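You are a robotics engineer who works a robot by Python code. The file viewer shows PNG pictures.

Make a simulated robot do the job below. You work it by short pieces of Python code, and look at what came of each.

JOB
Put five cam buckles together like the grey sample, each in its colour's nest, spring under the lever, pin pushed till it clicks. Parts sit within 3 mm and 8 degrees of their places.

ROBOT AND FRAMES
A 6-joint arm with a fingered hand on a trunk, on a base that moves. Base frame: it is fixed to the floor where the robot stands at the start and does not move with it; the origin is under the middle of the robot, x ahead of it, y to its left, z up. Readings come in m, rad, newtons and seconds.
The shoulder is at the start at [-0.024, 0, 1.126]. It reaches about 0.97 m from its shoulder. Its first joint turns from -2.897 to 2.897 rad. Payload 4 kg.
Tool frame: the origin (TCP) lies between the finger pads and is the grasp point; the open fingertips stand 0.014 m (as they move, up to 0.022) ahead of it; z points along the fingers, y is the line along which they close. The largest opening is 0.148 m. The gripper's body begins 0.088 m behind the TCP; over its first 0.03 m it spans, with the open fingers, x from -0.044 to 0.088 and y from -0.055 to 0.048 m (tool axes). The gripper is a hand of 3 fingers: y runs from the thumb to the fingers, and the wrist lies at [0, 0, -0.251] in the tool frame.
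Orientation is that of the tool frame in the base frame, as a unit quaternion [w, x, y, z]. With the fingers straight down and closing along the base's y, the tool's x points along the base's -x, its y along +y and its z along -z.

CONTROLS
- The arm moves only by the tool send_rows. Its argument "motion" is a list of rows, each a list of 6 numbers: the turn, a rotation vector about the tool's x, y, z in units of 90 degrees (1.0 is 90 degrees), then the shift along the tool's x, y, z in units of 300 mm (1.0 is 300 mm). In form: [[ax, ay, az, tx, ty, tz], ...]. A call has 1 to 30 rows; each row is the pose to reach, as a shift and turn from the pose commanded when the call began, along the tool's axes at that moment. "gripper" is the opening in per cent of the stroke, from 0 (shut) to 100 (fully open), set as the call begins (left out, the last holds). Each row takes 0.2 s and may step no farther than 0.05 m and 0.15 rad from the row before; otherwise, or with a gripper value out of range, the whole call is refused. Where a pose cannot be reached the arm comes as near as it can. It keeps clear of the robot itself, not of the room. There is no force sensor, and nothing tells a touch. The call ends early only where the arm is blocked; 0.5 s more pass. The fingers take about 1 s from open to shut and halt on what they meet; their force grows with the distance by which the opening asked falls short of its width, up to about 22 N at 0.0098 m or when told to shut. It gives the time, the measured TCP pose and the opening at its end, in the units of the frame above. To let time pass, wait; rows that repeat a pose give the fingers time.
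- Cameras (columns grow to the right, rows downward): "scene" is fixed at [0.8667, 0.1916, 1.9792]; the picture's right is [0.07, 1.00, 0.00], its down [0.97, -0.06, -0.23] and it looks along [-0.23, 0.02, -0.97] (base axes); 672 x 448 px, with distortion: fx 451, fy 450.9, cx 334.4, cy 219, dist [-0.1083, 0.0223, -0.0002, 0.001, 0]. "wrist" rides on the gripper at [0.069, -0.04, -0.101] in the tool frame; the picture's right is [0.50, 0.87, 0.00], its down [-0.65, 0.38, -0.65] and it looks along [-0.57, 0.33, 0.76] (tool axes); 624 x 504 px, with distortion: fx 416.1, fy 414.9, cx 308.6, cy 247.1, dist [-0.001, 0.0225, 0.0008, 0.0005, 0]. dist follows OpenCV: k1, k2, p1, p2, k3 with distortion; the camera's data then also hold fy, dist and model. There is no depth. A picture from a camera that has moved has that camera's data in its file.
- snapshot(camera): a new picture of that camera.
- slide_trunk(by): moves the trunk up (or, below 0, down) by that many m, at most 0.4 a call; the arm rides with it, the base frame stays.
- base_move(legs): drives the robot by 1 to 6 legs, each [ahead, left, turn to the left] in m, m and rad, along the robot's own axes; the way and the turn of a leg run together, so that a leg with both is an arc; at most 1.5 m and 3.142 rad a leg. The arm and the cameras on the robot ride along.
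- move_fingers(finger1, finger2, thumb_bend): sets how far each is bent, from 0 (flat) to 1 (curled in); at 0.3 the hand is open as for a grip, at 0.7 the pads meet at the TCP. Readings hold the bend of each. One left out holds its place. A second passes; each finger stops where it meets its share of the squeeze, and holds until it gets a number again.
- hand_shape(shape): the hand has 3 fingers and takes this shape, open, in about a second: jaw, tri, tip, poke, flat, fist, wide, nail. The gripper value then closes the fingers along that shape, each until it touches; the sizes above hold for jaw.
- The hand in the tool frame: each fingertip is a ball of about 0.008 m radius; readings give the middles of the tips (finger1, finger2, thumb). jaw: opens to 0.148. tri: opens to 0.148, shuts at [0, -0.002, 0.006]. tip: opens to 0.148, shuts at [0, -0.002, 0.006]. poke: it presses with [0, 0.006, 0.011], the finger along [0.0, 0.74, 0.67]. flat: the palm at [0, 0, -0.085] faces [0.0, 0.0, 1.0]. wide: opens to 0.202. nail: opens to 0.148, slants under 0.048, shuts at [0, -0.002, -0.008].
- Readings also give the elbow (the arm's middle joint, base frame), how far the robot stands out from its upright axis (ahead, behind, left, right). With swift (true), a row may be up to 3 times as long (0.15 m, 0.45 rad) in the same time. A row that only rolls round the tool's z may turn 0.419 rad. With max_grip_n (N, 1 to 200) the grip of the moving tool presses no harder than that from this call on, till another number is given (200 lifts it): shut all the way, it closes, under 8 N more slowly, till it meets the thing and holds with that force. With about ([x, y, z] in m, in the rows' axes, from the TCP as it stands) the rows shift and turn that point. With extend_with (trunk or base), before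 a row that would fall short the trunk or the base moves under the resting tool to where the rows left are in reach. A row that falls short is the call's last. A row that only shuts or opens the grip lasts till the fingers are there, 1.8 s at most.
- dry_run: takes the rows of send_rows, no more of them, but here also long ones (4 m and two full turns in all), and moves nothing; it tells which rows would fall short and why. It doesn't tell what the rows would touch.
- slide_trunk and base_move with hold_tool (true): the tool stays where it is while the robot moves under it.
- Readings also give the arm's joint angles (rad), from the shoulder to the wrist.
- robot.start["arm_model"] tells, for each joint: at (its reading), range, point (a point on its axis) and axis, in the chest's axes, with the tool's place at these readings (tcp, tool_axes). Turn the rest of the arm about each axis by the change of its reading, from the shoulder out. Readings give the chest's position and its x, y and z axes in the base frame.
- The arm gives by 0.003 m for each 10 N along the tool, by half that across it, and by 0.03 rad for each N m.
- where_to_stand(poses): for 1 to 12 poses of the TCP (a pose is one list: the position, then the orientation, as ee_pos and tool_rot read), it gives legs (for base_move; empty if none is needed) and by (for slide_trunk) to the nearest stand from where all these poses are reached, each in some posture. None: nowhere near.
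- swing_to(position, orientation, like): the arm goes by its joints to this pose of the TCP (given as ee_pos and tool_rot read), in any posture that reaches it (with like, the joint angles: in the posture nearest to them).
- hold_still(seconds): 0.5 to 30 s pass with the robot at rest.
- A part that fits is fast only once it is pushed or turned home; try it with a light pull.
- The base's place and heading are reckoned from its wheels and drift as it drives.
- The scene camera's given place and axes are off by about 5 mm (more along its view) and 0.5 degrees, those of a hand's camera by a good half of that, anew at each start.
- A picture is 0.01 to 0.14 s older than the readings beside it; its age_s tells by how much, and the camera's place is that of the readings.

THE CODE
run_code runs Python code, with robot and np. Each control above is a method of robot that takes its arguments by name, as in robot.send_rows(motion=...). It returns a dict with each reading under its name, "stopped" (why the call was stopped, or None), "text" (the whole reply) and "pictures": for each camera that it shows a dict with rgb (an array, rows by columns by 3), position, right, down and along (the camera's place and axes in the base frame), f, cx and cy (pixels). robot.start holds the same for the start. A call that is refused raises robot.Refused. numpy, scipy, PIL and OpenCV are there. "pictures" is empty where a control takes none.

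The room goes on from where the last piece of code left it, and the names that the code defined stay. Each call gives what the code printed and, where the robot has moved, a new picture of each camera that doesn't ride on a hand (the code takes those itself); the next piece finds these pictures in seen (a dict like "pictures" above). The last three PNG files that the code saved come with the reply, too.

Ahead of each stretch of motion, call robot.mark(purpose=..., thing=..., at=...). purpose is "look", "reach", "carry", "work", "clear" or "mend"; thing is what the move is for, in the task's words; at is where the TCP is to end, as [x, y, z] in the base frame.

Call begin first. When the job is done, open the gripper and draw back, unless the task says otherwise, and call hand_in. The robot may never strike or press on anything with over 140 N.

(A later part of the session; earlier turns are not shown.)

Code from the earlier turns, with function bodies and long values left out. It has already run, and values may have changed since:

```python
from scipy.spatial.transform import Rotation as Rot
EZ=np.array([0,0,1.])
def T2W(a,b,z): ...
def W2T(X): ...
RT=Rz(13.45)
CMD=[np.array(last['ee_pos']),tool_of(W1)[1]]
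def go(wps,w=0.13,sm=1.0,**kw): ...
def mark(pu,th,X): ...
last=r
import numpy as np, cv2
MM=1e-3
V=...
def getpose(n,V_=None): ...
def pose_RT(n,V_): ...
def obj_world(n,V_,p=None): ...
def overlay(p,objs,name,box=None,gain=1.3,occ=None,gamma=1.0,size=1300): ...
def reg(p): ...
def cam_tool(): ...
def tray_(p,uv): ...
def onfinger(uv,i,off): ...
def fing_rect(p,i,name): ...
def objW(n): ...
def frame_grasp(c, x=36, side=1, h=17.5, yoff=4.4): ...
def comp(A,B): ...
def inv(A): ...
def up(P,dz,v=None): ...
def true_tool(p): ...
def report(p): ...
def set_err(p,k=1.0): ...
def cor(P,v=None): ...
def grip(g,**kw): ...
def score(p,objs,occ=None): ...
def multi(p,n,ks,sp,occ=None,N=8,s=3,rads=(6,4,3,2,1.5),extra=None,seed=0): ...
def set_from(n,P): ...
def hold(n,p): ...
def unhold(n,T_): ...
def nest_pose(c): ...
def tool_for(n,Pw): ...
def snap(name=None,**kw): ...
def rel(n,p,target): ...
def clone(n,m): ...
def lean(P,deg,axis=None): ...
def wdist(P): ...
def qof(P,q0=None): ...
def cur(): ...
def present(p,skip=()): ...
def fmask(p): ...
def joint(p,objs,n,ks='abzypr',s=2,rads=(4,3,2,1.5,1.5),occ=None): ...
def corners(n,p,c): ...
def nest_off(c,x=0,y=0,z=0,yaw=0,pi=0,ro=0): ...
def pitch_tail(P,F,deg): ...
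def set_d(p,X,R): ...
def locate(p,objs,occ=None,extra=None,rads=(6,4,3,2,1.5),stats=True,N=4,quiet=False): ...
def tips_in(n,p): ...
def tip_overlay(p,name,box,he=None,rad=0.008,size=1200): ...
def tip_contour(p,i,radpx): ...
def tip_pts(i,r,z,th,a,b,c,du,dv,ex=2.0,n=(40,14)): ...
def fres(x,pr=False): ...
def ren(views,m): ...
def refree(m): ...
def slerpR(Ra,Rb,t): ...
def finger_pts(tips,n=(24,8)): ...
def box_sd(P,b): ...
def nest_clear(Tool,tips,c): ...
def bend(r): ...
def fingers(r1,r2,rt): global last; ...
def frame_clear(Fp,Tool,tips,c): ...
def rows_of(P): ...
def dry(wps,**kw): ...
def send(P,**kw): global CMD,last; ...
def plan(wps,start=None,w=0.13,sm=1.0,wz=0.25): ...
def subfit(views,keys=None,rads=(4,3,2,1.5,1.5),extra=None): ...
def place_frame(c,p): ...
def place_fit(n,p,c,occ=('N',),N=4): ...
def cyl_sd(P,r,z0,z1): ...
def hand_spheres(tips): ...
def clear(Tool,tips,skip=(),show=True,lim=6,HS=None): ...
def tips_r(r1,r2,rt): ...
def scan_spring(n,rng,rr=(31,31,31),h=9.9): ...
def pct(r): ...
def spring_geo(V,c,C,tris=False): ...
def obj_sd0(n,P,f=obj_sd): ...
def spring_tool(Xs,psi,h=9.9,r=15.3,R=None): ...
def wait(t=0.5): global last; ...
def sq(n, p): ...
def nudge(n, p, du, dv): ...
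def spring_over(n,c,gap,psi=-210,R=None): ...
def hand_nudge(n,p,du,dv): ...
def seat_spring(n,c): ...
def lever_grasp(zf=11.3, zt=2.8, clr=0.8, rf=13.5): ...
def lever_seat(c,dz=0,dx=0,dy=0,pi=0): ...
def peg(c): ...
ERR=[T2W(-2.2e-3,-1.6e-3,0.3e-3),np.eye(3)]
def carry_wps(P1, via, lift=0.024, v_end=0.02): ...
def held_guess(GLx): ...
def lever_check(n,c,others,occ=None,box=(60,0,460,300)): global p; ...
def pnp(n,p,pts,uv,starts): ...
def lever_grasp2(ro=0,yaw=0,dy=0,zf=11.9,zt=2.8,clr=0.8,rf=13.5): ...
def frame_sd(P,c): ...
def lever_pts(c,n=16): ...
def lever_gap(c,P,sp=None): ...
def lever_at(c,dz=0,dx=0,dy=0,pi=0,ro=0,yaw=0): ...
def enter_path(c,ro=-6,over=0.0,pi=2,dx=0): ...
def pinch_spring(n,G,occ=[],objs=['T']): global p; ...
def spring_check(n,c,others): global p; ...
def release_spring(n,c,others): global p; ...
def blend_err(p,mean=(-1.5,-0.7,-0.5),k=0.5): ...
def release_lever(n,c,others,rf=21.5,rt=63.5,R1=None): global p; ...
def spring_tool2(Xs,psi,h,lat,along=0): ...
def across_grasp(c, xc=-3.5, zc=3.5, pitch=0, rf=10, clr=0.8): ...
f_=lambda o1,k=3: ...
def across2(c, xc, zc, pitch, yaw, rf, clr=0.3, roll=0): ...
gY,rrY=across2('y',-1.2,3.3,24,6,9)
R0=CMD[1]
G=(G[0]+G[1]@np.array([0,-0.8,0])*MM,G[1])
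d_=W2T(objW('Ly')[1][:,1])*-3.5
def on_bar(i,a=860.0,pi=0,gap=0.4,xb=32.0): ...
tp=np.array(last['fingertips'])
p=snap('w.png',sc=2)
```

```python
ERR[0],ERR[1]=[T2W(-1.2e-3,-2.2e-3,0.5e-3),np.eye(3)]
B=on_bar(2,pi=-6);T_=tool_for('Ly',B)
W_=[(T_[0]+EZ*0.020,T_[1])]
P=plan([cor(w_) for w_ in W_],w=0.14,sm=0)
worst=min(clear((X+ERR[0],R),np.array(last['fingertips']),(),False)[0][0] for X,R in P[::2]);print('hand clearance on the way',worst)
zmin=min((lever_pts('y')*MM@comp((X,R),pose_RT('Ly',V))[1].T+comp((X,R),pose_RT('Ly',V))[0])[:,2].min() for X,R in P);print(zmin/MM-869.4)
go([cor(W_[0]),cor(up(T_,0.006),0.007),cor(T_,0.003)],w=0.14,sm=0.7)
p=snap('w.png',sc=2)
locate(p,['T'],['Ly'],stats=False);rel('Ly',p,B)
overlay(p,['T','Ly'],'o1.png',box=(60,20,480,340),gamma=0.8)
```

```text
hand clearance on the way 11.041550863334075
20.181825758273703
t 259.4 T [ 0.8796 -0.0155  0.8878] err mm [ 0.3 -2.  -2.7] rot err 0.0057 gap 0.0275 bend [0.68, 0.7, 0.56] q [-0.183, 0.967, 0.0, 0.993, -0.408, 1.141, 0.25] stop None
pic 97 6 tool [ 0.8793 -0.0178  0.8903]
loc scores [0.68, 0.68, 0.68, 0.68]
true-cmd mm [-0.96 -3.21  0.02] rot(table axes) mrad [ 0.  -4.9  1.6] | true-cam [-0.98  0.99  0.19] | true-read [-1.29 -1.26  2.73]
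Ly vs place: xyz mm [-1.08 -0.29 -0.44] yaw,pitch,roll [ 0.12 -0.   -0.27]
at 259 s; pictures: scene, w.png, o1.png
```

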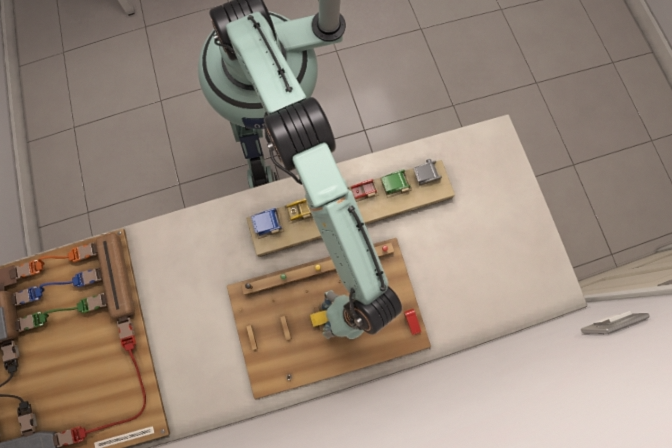

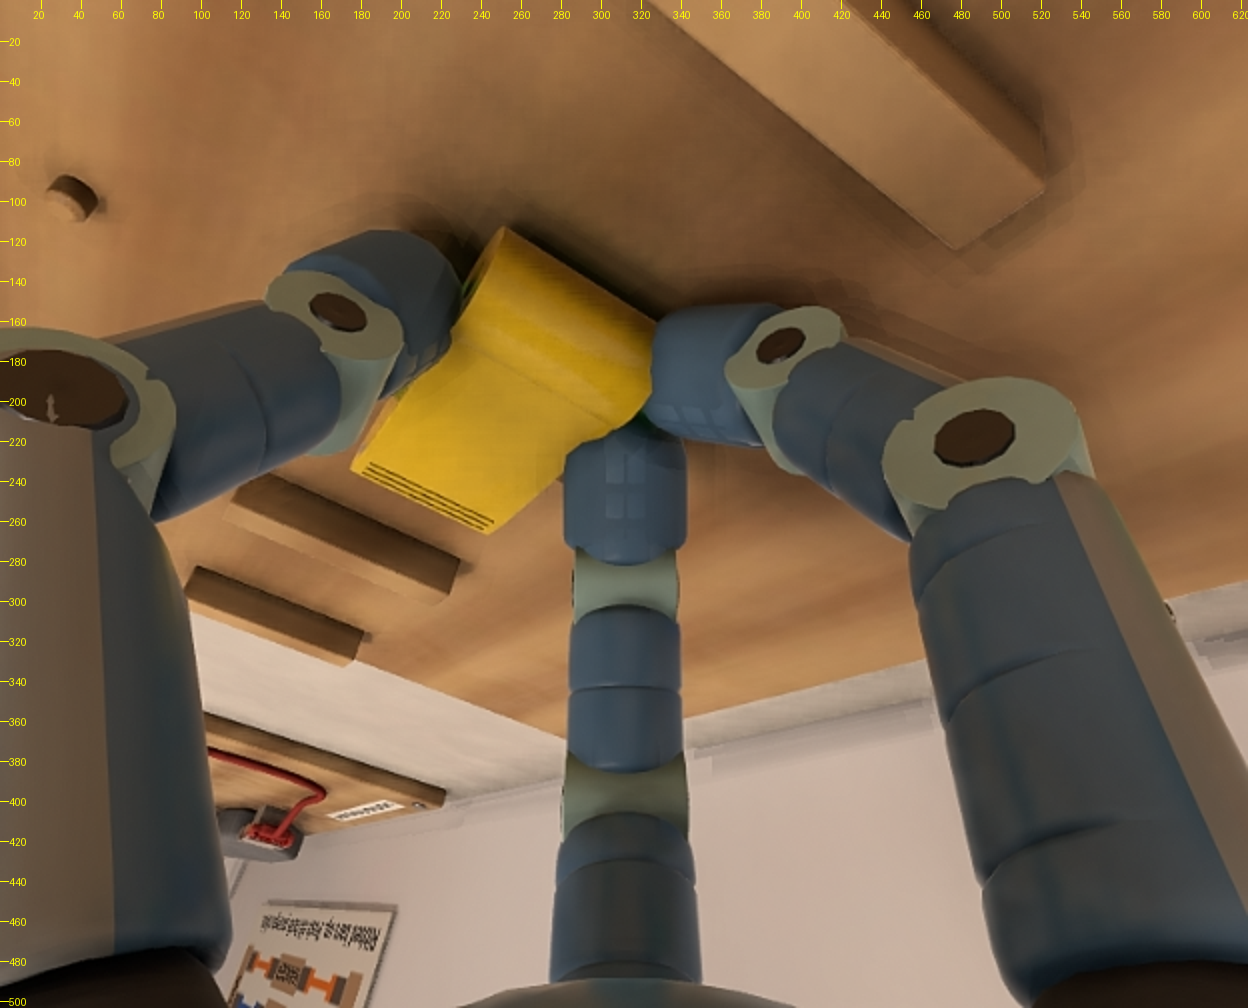

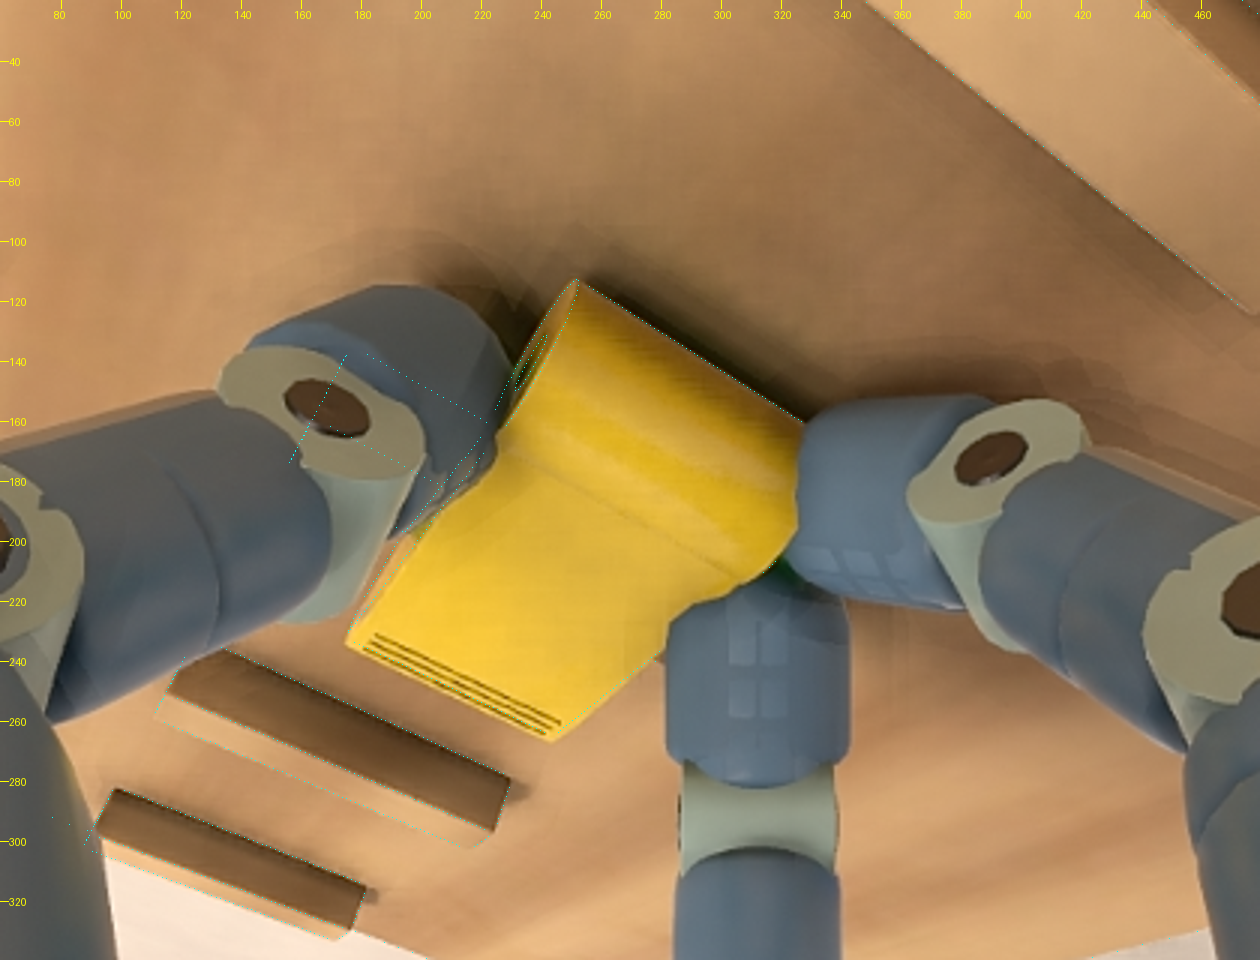

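```python
Trel=true_tool(p)
clear(Trel,tips_r(10.5,10.5,72),('Ly',))
GLy=lever_grasp(zf=11.5,zt=0.9,rf=10.5)
Lest=on_bar(2,pi=-1,gap=0);Lest=(Lest[0]+T2W(-0.002,-0.001,0),Lest[1])
G=comp(Lest,GLy)
mark('reach','yellow lever',G[0])
fingers(10.5,10.5,68)
V.pop('Ly.held');set_from('Ly',(RT.T@Lest[0],RT.T@Lest[1]));V.pop('Ly.on',None)
X0,R0=CMD
W_=[(X0+T2W(0.003,0,0.006),R0,0.004),(X0+T2W(0.003,0,0.026),R0,0.01),cor(up(G,0.028))]
P=plan(W_,w=0.14,sm=0.7);print([round(clear((X+ERR[0],R),tips_r(10.5,10.5,72),(),False)[0][0],1) for X,R in P])
send(P,max_grip_n=30)
p=snap('w.png',sc=2)
locate(p,['T','Pg','Py'],['Ly'],stats=False)
multi(p,'Ly','abyp',[1.5,1.5,2,.5],N=10,s=4,rads=(8,6,4,3,2,1.5))
overlay(p,['T','Ly'],'o1.png',box=(60,0,420,340),gamma=0.8)
```

```text
[(1.3, 'T', 'f1'), (3.5, 'T', 'f2')]
t 260.7 T [ 0.8797 -0.0155  0.8881] err mm [ 0.4 -2.  -2.4] rot err 0.0053 gap 0.0574 bend [0.68, 0.68, 0.42] q [-0.183, 0.967, 0.0, 0.995, -0.407, 1.14, 0.25] stop None
[[9.7, 6.2, 6.4], [-8.7, 6.0, 5.2], [-0.5, -64.6, 7.0]]
[-0.5, 1.1, 4.2, 10.4, 13.7, 13.9, 14.7, 15.0, 15.0, 15.0, 15.0, 14.9, 14.6, 14.4, 14.4, 14.5, 14.6]
t 264.6 T [ 0.8607 -0.0651  0.9205] err mm [-0.8 -1.5 -1.1] rot err 0.0041 gap 0.0626 bend [0.68, 0.68, 0.39] q [-0.028, 0.82, 0.0, 1.154, -0.152, 1.037, 1.642] stop None
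pic 98 6 tool [ 0.8605 -0.0645  0.9207]
loc scores [0.74, 0.74, 0.74, 0.74]
true-cmd mm [-0.75 -2.4  -0.08] rot(table axes) mrad [ 0.8 -4.4  1.7] | true-cam [ 0.2  -1.48  0.88] | true-read [ 0.02 -0.9   1.06]
Ly scores [np.float64(0.74), np.float64(0.73), np.float64(0.73), np.float64(0.73), np.float64(0.73), np.float64(0.62), np.float64(0.42), np.float64(0.34), np.float64(0.3), np.float64(0.25)] -> [861.04 -14.85 878.36  91.57  -0.63   0.  ]
at 265 s; pictures: scene, w.png, o1.png
```

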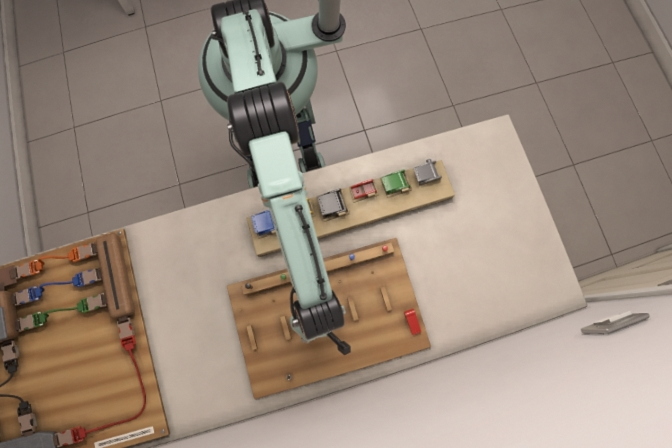

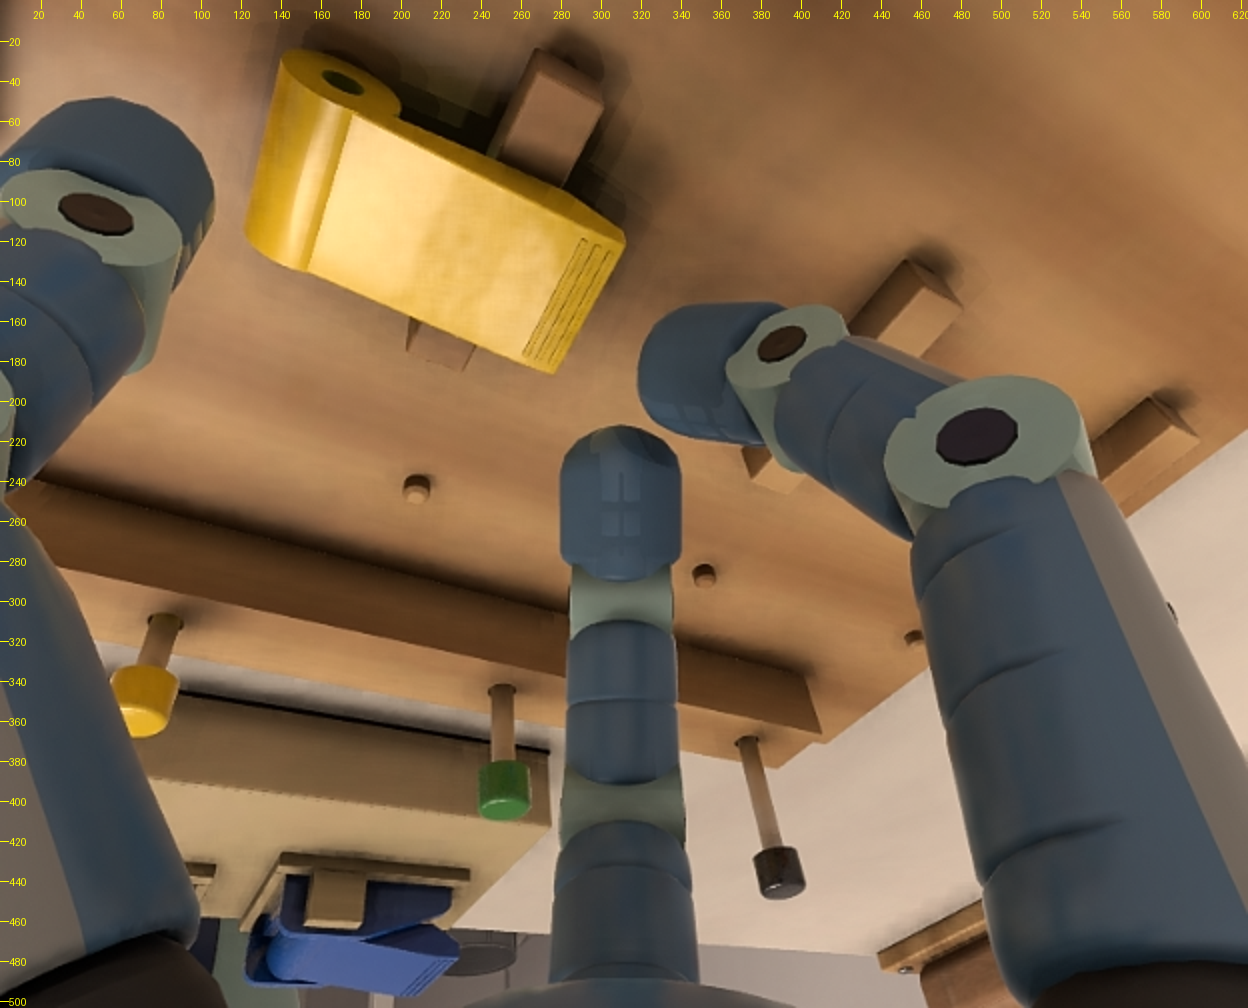

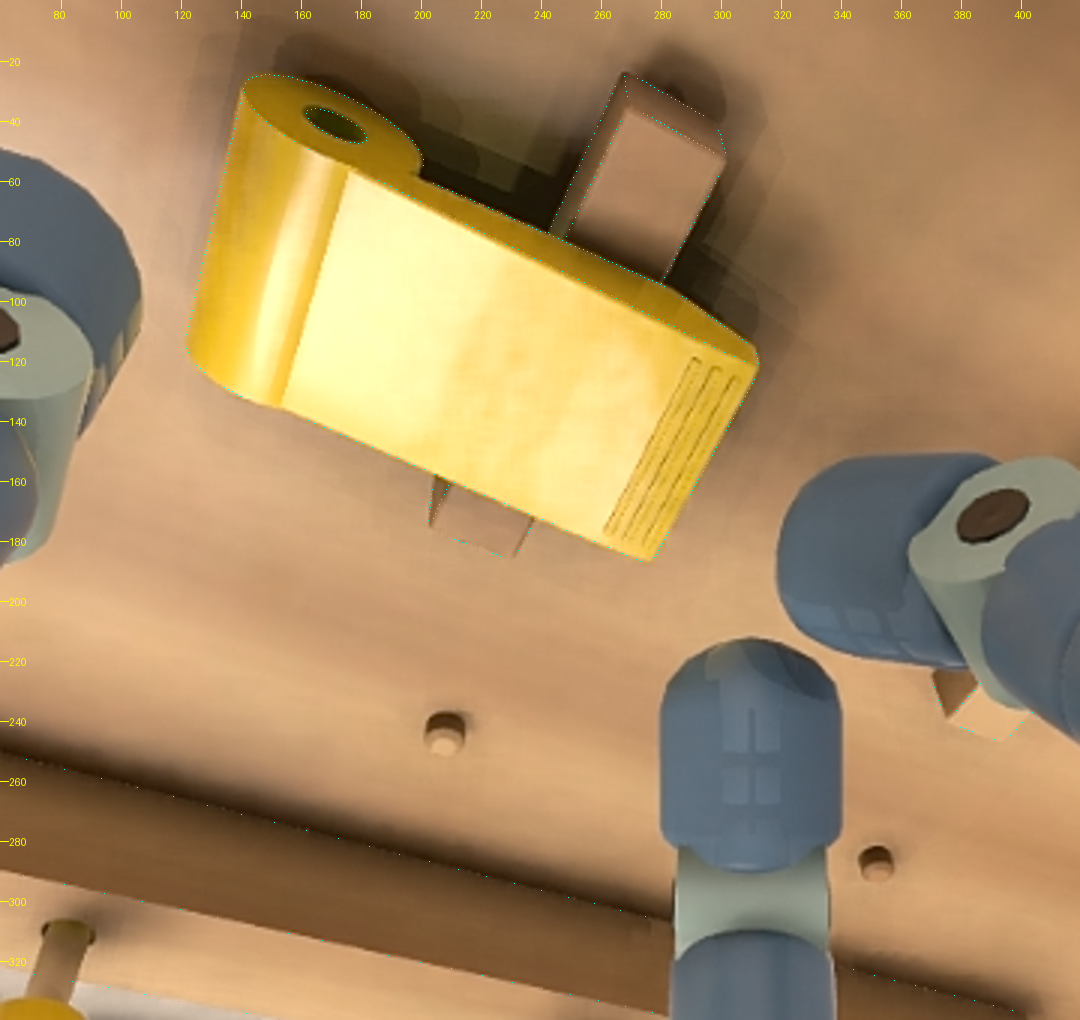

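```python
blend_err(p,mean=(-1.2,-2.3,0.3),k=0.6)
G=comp(objW('Ly'),GLy)
clear(G,np.array(last['fingertips']))
go([cor(up(G,0.012),0.008),cor(G,0.004)],sm=0,max_grip_n=8)
fingers(None,None,55.5)
p=snap('w.png',sc=2)
locate(p,['T','Pg','Py'],['Ly'],stats=False)
V['Ly.b']-=4.2
multi(p,'Ly','abzypr',[.5,1.2,.3,.5,.5,.3],N=8,s=[2,3,.7,2,2,1],rads=(5,4,3,2,1.5))
overlay(p,['T','Ly'],'o1.png',box=(60,0,420,340),gamma=0.8);print(tips_in('Ly',p))
```

```text
[(1.1, 'Ly', 'th'), (1.4, 'Ly', 'f2'), (1.8, 'Ly', 'f1'), (3.6, 'T', 'th')]
t 266.0 T [ 0.8634 -0.0656  0.8947] err mm [ 0.  -1.5  0.3] rot err 0.004 gap 0.0646 bend [0.68, 0.68, 0.38] q [-0.028, 0.862, 0.0, 1.154, -0.164, 0.995, 1.621] stop None
t 267.3 T [ 0.8633 -0.0656  0.8949] err mm [-0.1 -1.5  0.5] rot err 0.004 gap 0.0547 bend [0.67, 0.67, 0.43] q [-0.028, 0.862, 0.0, 1.154, -0.164, 0.995, 1.621] stop None
[[9.5, 8.4, 5.9], [-10.4, 8.2, 6.6], [0.2, -61.6, 6.0]]
pic 99 6 tool [ 0.8625 -0.0657  0.8956]
loc scores [0.73, 0.73, 0.73, 0.73]
true-cmd mm [-0.64 -2.7   0.67] rot(table axes) mrad [ 0.6 -4.9 -2.6] | true-cam [ 0.2  -1.1  -0.52] | true-read [-0.57 -1.24  0.17]
Ly scores [np.float64(0.63), np.float64(0.62), np.float64(0.6), np.float64(0.6), np.float64(0.6), np.float64(0.6), np.float64(0.59), np.float64(0.5)] -> [861.08 -19.59 878.53  91.51  -1.06  -2.4 ]
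[[-56.2 -10.4  12.4]
 [-56.1   9.5  12.5]
 [ 13.   -0.9   2.1]]
at 267 s; pictures: scene, w.png, o1.png
```

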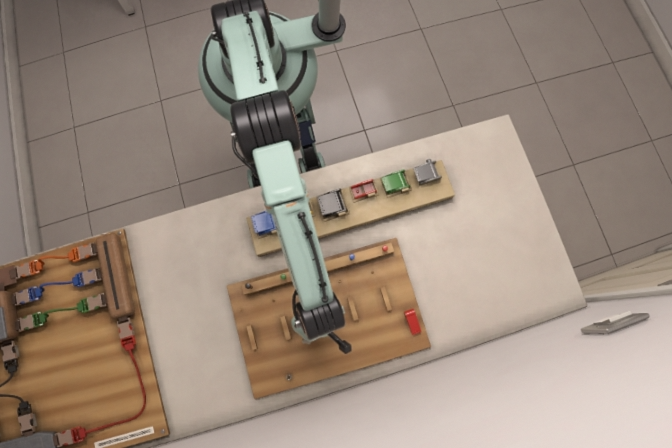

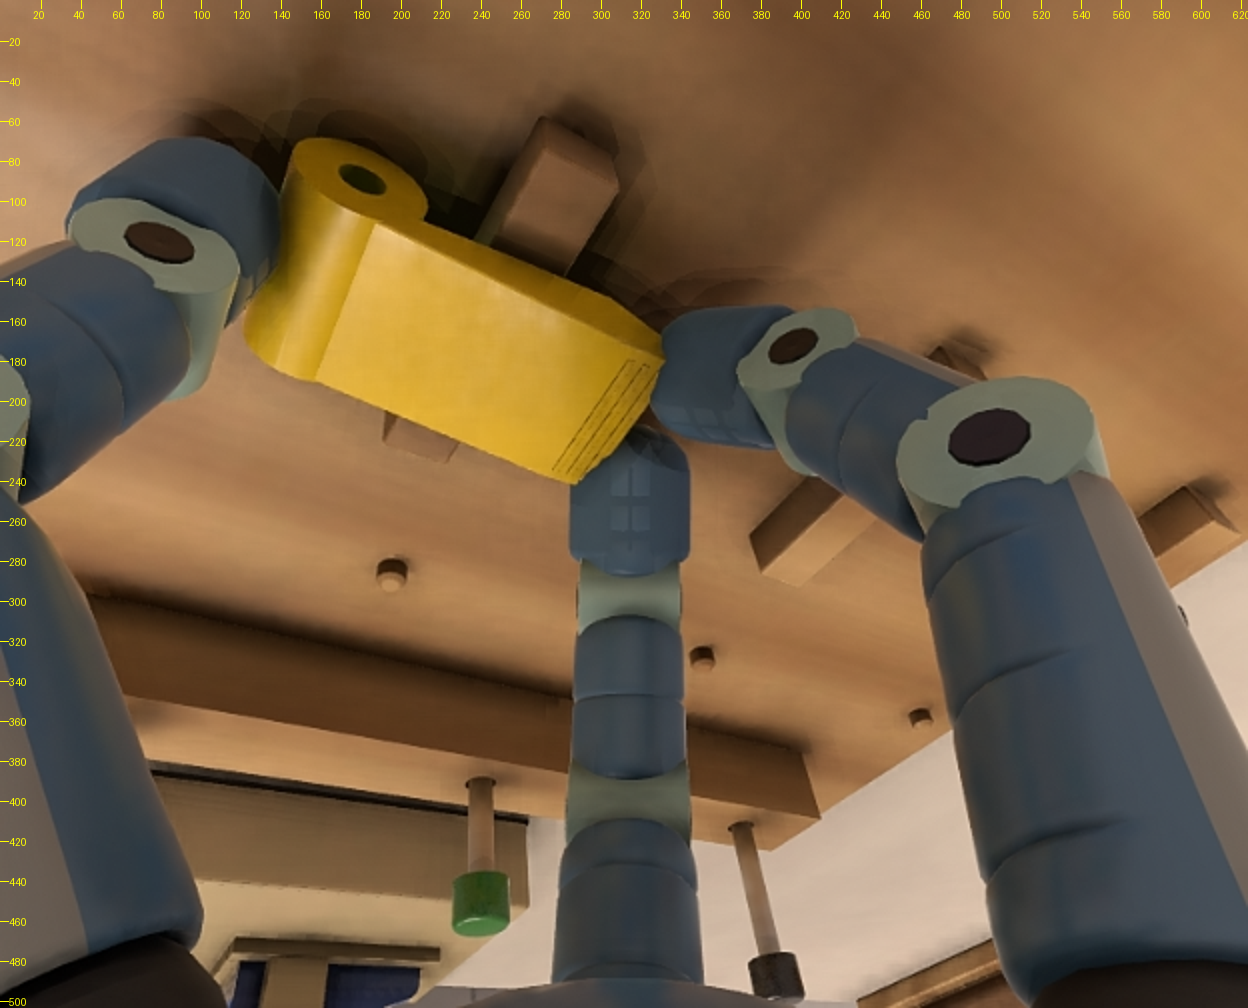

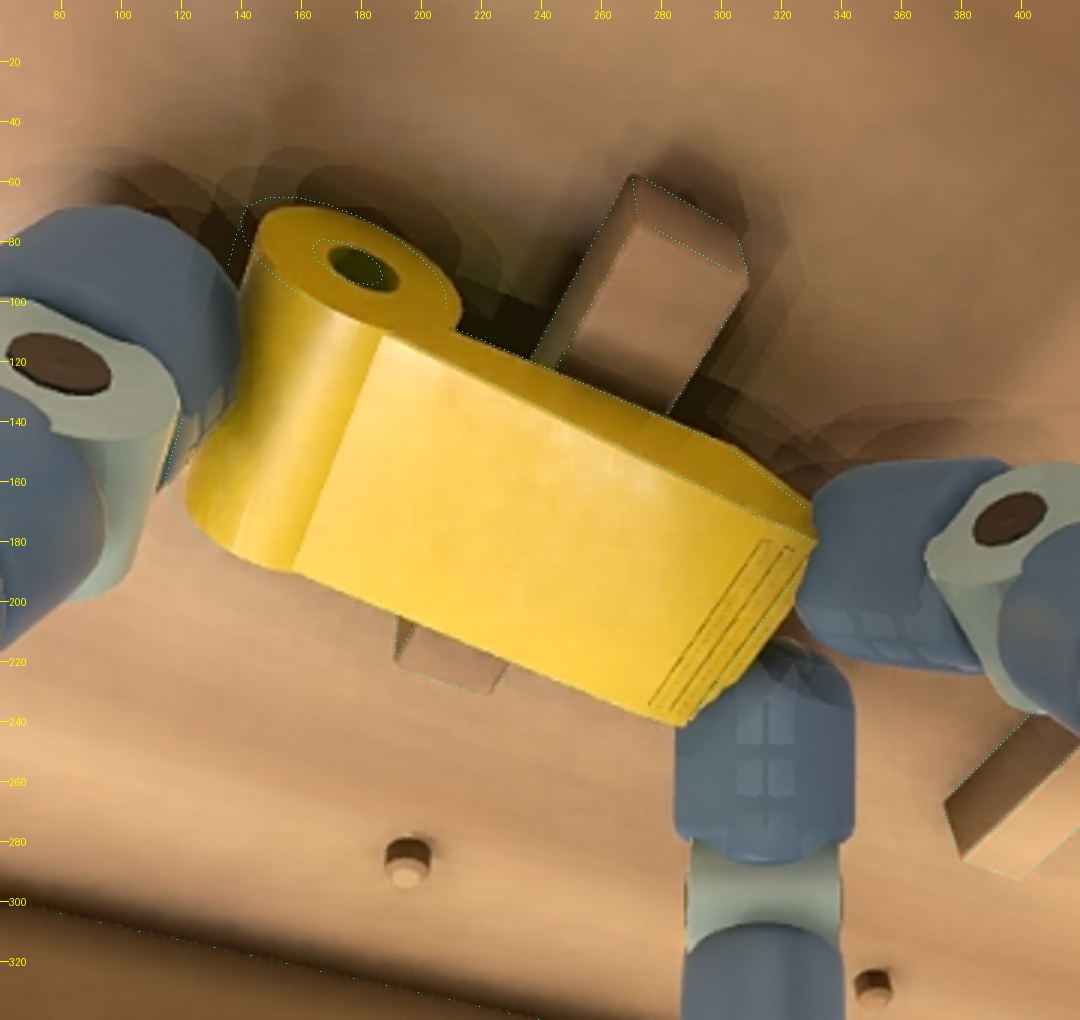

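```python
V['Ly.b']-=1.7
multi(p,'Ly','abzypr',[.3,.4,.3,.4,.4,.5],N=5,s=[2,2,.7,2,2,2],rads=(3,2,1.5));print(tips_in('Ly',p))
hold('Ly',p);print(getpose('Ly').round(2))
G=tool_for('Ly',lever_seat('y',0.5,pi=2))
clear(G,np.array(last['fingertips']));clear(G,tips_r(19,19,66))
mark('carry','yellow lever',G[0])
go([up(CMD,0.020,0.006)],sm=0)
p=snap('w.png',sc=2)
multi(p,'Ly','abzypr',[.3,.6,.3,.4,.4,.3],N=4,s=[1,2,1,1,1,1],rads=(4,3,2,1.5));print(tips_in('Ly',p))
if score(p,['Ly'],None)>0.5:
    ERR[0],ERR[1]=[T2W(-1.7e-3,-1.2e-3,0.1e-3),np.eye(3)]
    Ls_=enter_path('y',-7.5)
    S=cor(tool_for('Ly',up(Ls_[0],0.0008)))
    R0=CMD[1]
    go([(T2W(0.83,-0.062,0.962),slerpR(R0,S[1],0.2),0.03),(T2W(0.70,-0.052,0.970),slerpR(R0,S[1],0.7)),(S[0]+EZ*0.018+T2W(0.012,0.0,0),S[1]),S+(0.01,)])
    lever_check('Ly','y',['Fb','Lb']);print(lever_gap('y',obj_world('Ly',V,p),'S1'),tips_in('Ly',p))
```

```text
Ly scores [np.float64(0.77), np.float64(0.77), np.float64(0.77), np.float64(0.75), np.float64(0.75)] -> [861.24 -21.15 878.84  92.13  -0.2   -2.68]
[[-54.9  -9.7  11.3]
 [-54.5  10.2  11.4]
 [ 14.5  -0.9   2. ]]
[ -0.45 -47.46  10.01 -90.77   7.84 177.34]
[(1.4, 'Fy', 'th'), (3.8, 'N', 'th'), (3.9, 'Lk', 'thk'), (5.0, 'Lk', 'th')]
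[(2.2, 'Lk', 'th'), (2.4, 'Lk', 'thk'), (3.1, 'Fy', 'th'), (3.5, 'N', 'th'), (5.2, 'Fb', 'f2')]
t 268.4 T [ 0.8635 -0.0666  0.9135] err mm [ 0.1 -2.4 -0.9] rot err 0.005 gap 0.0546 bend [0.67, 0.67, 0.43] q [-0.028, 0.833, 0.0, 1.15, -0.162, 1.025, 1.614] stop None
pic 100 6 tool [ 0.8624 -0.0666  0.9155]
Ly scores [np.float64(0.74), np.float64(0.73), np.float64(0.73), np.float64(0.72)] -> [ -0.73 -47.28  10.37 -90.71   7.97 177.17]
[[-54.6 -10.1  11.7]
 [-54.3   9.8  11.9]
 [ 14.8  -1.2   2.3]]
t 271.1 T [ 0.5958 -0.0469  0.9437] err mm [ 0.2 -0.5 -1.7] rot err 0.0036 gap 0.0546 bend [0.67, 0.67, 0.43] q [-0.096, 0.187, 0.0, 2.304, -0.414, 0.483, 1.995] stop None
pic 101 6 tool [ 0.596  -0.0473  0.9448]
loc scores [0.67, 0.67, 0.65, 0.41]
true-cmd mm [-1.46 -0.9  -0.44] rot(table axes) mrad [-1.2 -0.3 -0.4] | true-cam [-1.84  0.07  0.18] | true-read [-1.65 -0.38  1.24]
Ly scores [np.float64(0.73), np.float64(0.72), np.float64(0.71), np.float64(0.71)] -> [ -0.36 -47.32  10.03 -90.79   7.96 177.49]
Ly vs place: xyz mm [ 0.37 -0.2  22.36] yaw,pitch,roll [ 0.05  2.09 -7.19]
{'wall+': 2.6, 'wall-': 5.2, 'floor': 26.5, 'rib': 17.8, 'spring': 21.5} [[-54.7  -9.6  11.4]
 [-54.4  10.3  11.5]
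 [ 14.7  -0.8   2. ]]
at 271 s; pictures: scene, w.png, o1.png
```

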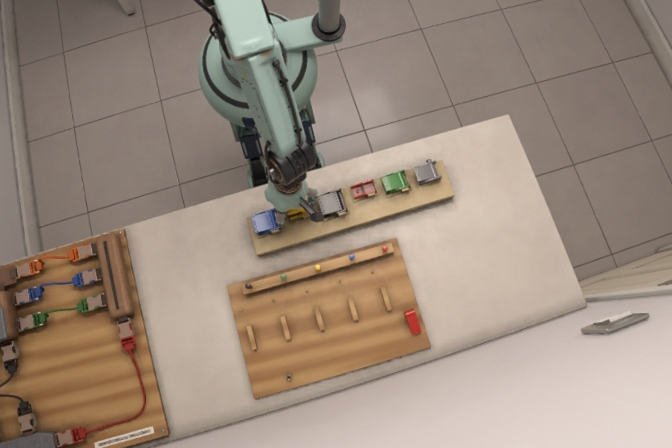

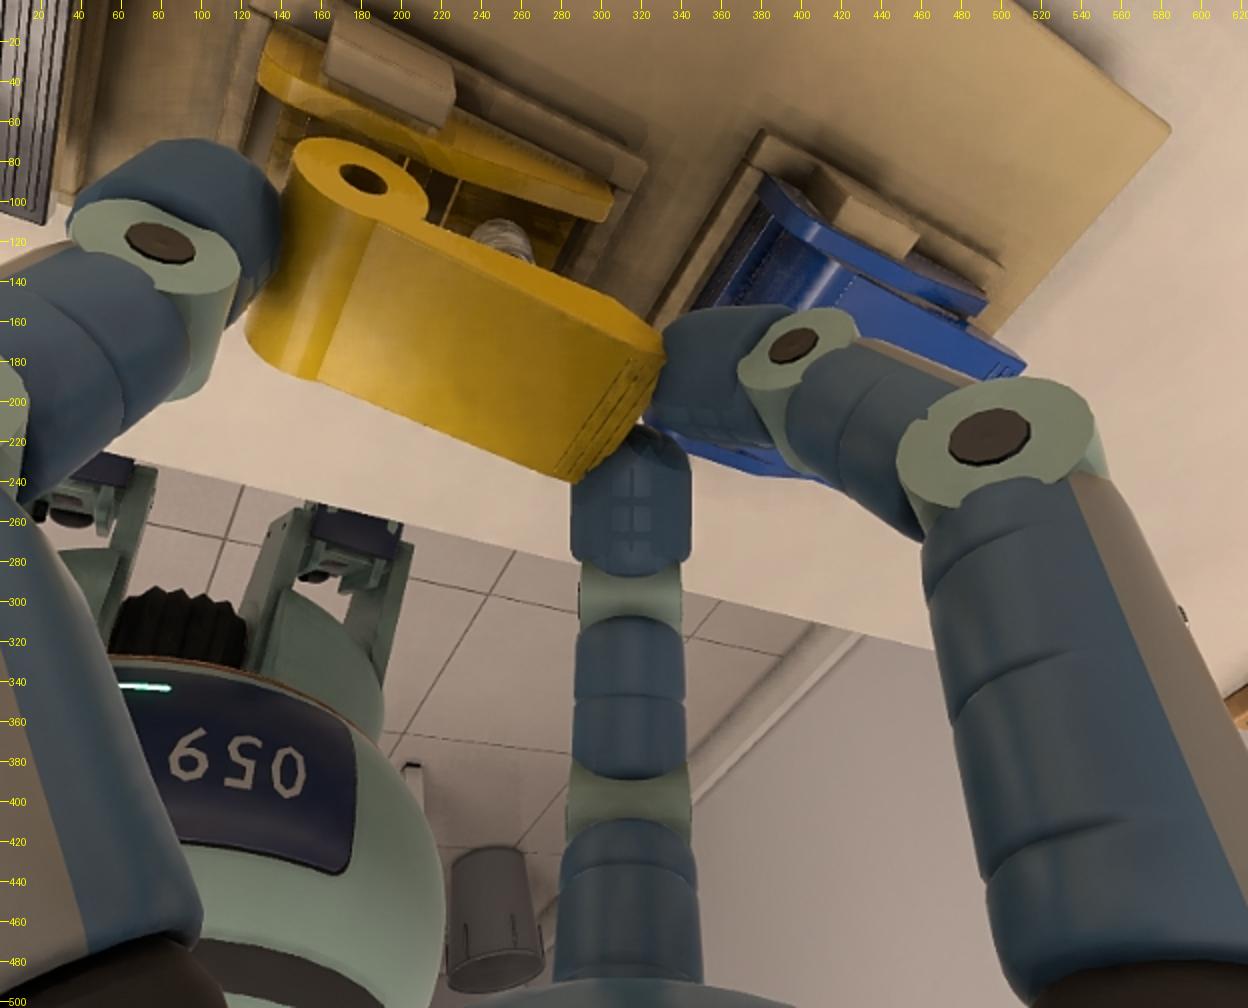

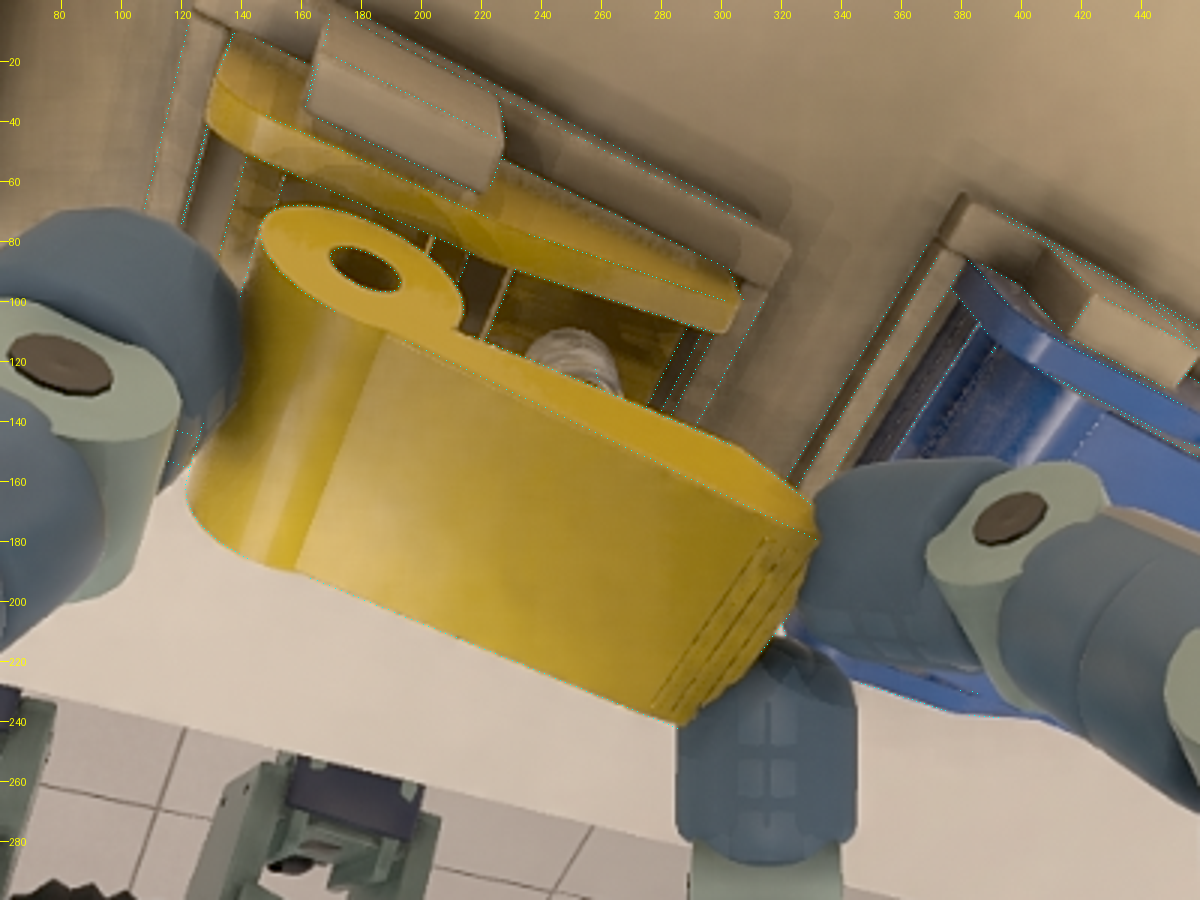

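```python
blend_err(p,mean=(-1.2,-1.0,0.0),k=0.5)
Ls_=enter_path('y',-7.5,over=0.3)
go([cor(tool_for('Ly',L),0.002) for L in Ls_],sm=0,w=0.04)
lever_check('Ly','y',['Fb','Lb']);print(lever_gap('y',obj_world('Ly',V,p),'S1'),tips_in('Ly',p))
```

```text
t 273.0 T [ 0.5965 -0.0472  0.9306] err mm [-0.9 -0.5 -1.7] rot err 0.0049 gap 0.0546 bend [0.67, 0.67, 0.43] q [-0.093, 0.272, 0.0, 2.206, -0.326, 0.606, 1.895] stop None
pic 102 6 tool [ 0.5961 -0.0476  0.9308]
loc scores [0.64, 0.64, 0.63, 0.6]
true-cmd mm [-1.29 -0.68 -0.41] rot(table axes) mrad [-4.2 -2.1  2.9] | true-cam [0.   0.2  1.06] | true-read [-0.41 -0.14  1.3 ]
Ly scores [np.float64(0.67), np.float64(0.66), np.float64(0.63), np.float64(0.63)] -> [ -0.32 -47.4    9.95 -90.96   7.91 177.04]
Ly vs place: xyz mm [0.29 0.01 9.22] yaw,pitch,roll [ 0.34  2.24 -0.53]
{'wall+': 0.5, 'wall-': 0.5, 'floor': 17.3, 'rib': 7.1, 'spring': 10.8} [[-54.9  -9.5  11.2]
 [-54.4  10.4  11.5]
 [ 14.6  -0.9   1.9]]
at 273 s; pictures: scene, w.png, o1.png
```

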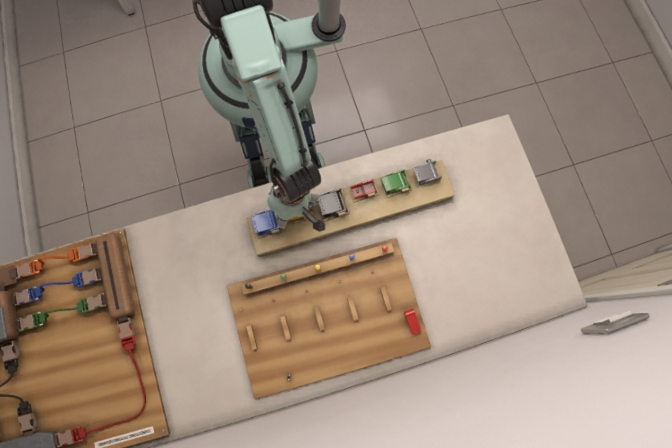

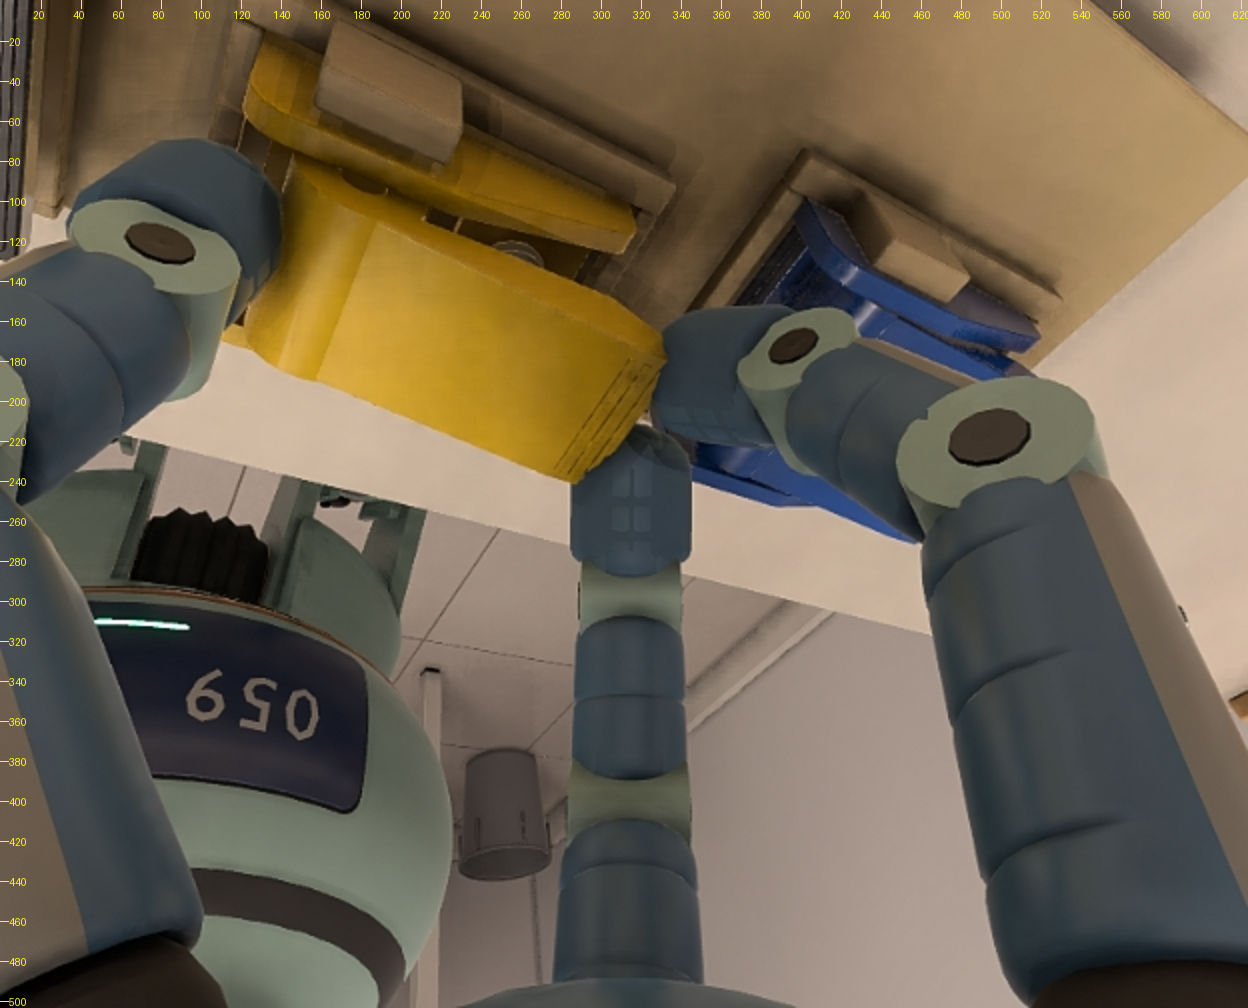

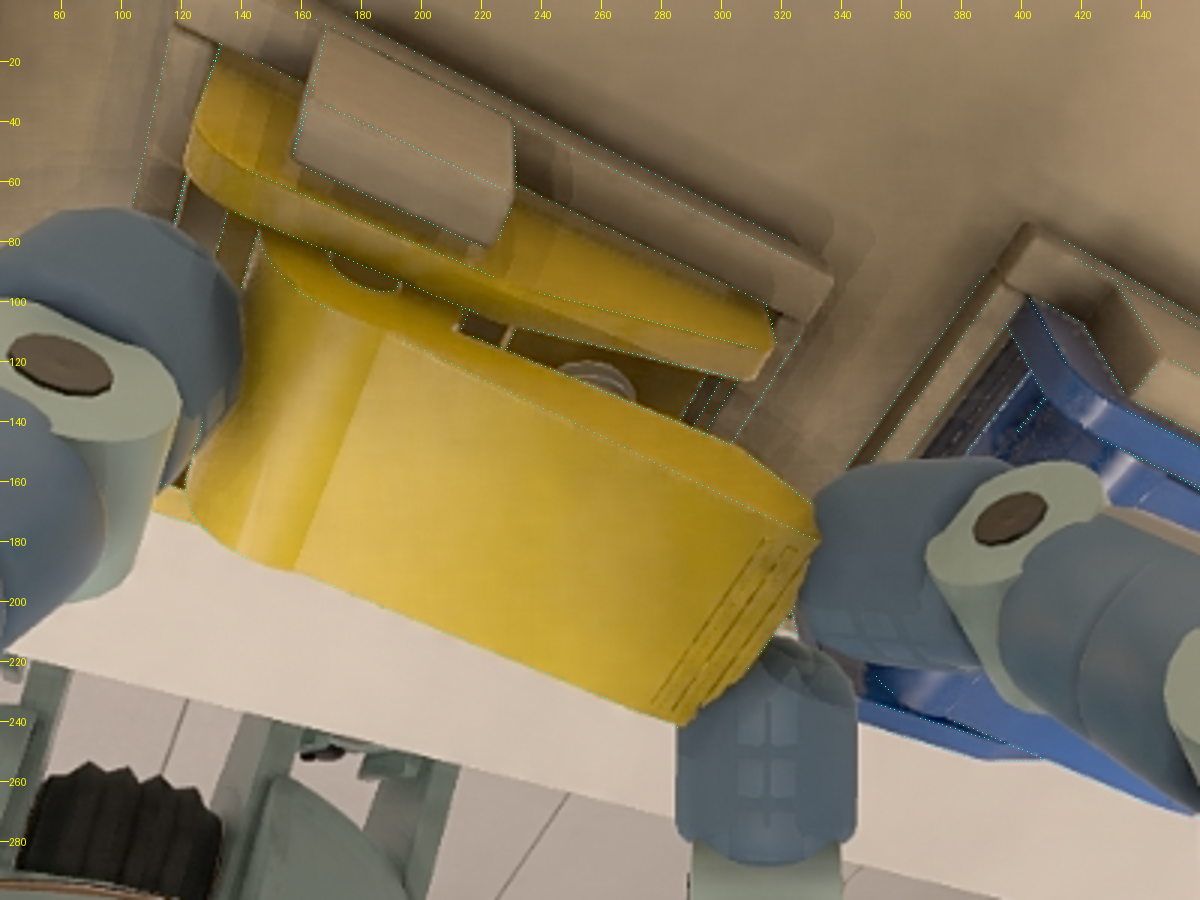

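```python
blend_err(p,mean=(-1.4,-0.9,-0.1),k=0.7)
G=tool_for('Ly',lever_at('y',0.5,-0.2,0,1))
clear(G,tips_r(20,20,66))
go([cor(G,0.0025)],sm=0)
lever_check('Ly','y',['Fb','Lb']);D=rel('Ly',p,lever_seat('y',0))
if np.abs(D[0]/MM-[0,0,0.4]).max()<0.9 and score(p,['Ly'],['Fy'])>0.5:
    release_lever('Ly','y',['Fb','Lb'],rf=20,rt=63)
```

```text
[(2.6, 'Lk', 'th'), (2.9, 'Lk', 'thk'), (3.1, 'Fy', 'th'), (3.8, 'N', 'th'), (4.2, 'Fb', 'f2'), (4.9, 'Fb', 'f1')]
t 274.2 T [ 0.5958 -0.0477  0.9205] err mm [-1.4 -0.2 -2. ] rot err 0.0073 gap 0.0546 bend [0.67, 0.67, 0.43] q [-0.077, 0.295, 0.0, 2.21, -0.302, 0.578, 1.869] stop None
pic 103 6 tool [ 0.5949 -0.0493  0.9222]
loc scores [0.69, 0.69, 0.69, 0.65]
true-cmd mm [-1.73 -1.08 -0.65] rot(table axes) mrad [-5.4 -6.1  1.2] | true-cam [ 0.62  0.67 -0.31] | true-read [-0.29 -0.88  1.37]
Ly scores [np.float64(0.8), np.float64(0.79), np.float64(0.79), np.float64(0.76)] -> [ -0.32 -47.45   9.86 -91.1    7.91 177.34]
Ly vs place: xyz mm [-0.51  0.29  0.13] yaw,pitch,roll [0.09 1.14 0.06]
Ly vs place: xyz mm [-0.51  0.29  0.13] yaw,pitch,roll [0.09 1.14 0.06]
t 275.5 T [ 0.5958 -0.0477  0.9206] err mm [-1.4 -0.2 -1.9] rot err 0.0092 gap 0.0631 bend [0.63, 0.63, 0.41] q [-0.075, 0.295, 0.0, 2.21, -0.302, 0.576, 1.869] stop None
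[[17.5, 9.6, 5.8], [-16.8, 9.8, 6.4], [0.5, -66.5, 6.2]]
t 276.9 T [ 0.5952 -0.0488  0.9543] err mm [-2.1 -1.3 -0.2] rot err 0.0092 gap 0.0616 bend [0.63, 0.63, 0.42] q [-0.077, 0.22, 0.0, 2.194, -0.267, 0.661, 1.827] stop None
pic 104 6 tool [ 0.5951 -0.0488  0.9545]
loc scores [0.71, 0.71, 0.7, 0.68]
true-cmd mm [-2.09 -0.97 -0.15] rot(table axes) mrad [-4.  -9.7 -0.4] | true-cam [ 0.04  0.37 -0.16] | true-read [0.01 0.31 0.06]
Fy scores [np.float64(0.8), np.float64(0.8), np.float64(0.79), np.float64(0.79), np.float64(0.63)] -> [595.25 -15.72 891.52  90.36   0.     0.  ]
Ly scores [np.float64(0.79), np.float64(0.78), np.float64(0.78), np.float64(0.77), np.float64(0.74)] -> [594.84  -2.41 904.46  90.08   0.01   0.06]
Ly vs place: xyz mm [ 0.32  0.33 -0.06] yaw,pitch,roll [-0.28  0.01  0.06]
Fy vs place: xyz mm [0.45 0.12 0.  ] yaw,pitch,roll [0.03 0.   0.  ]
at 277 s; pictures: scene, w.png, o1.png
```

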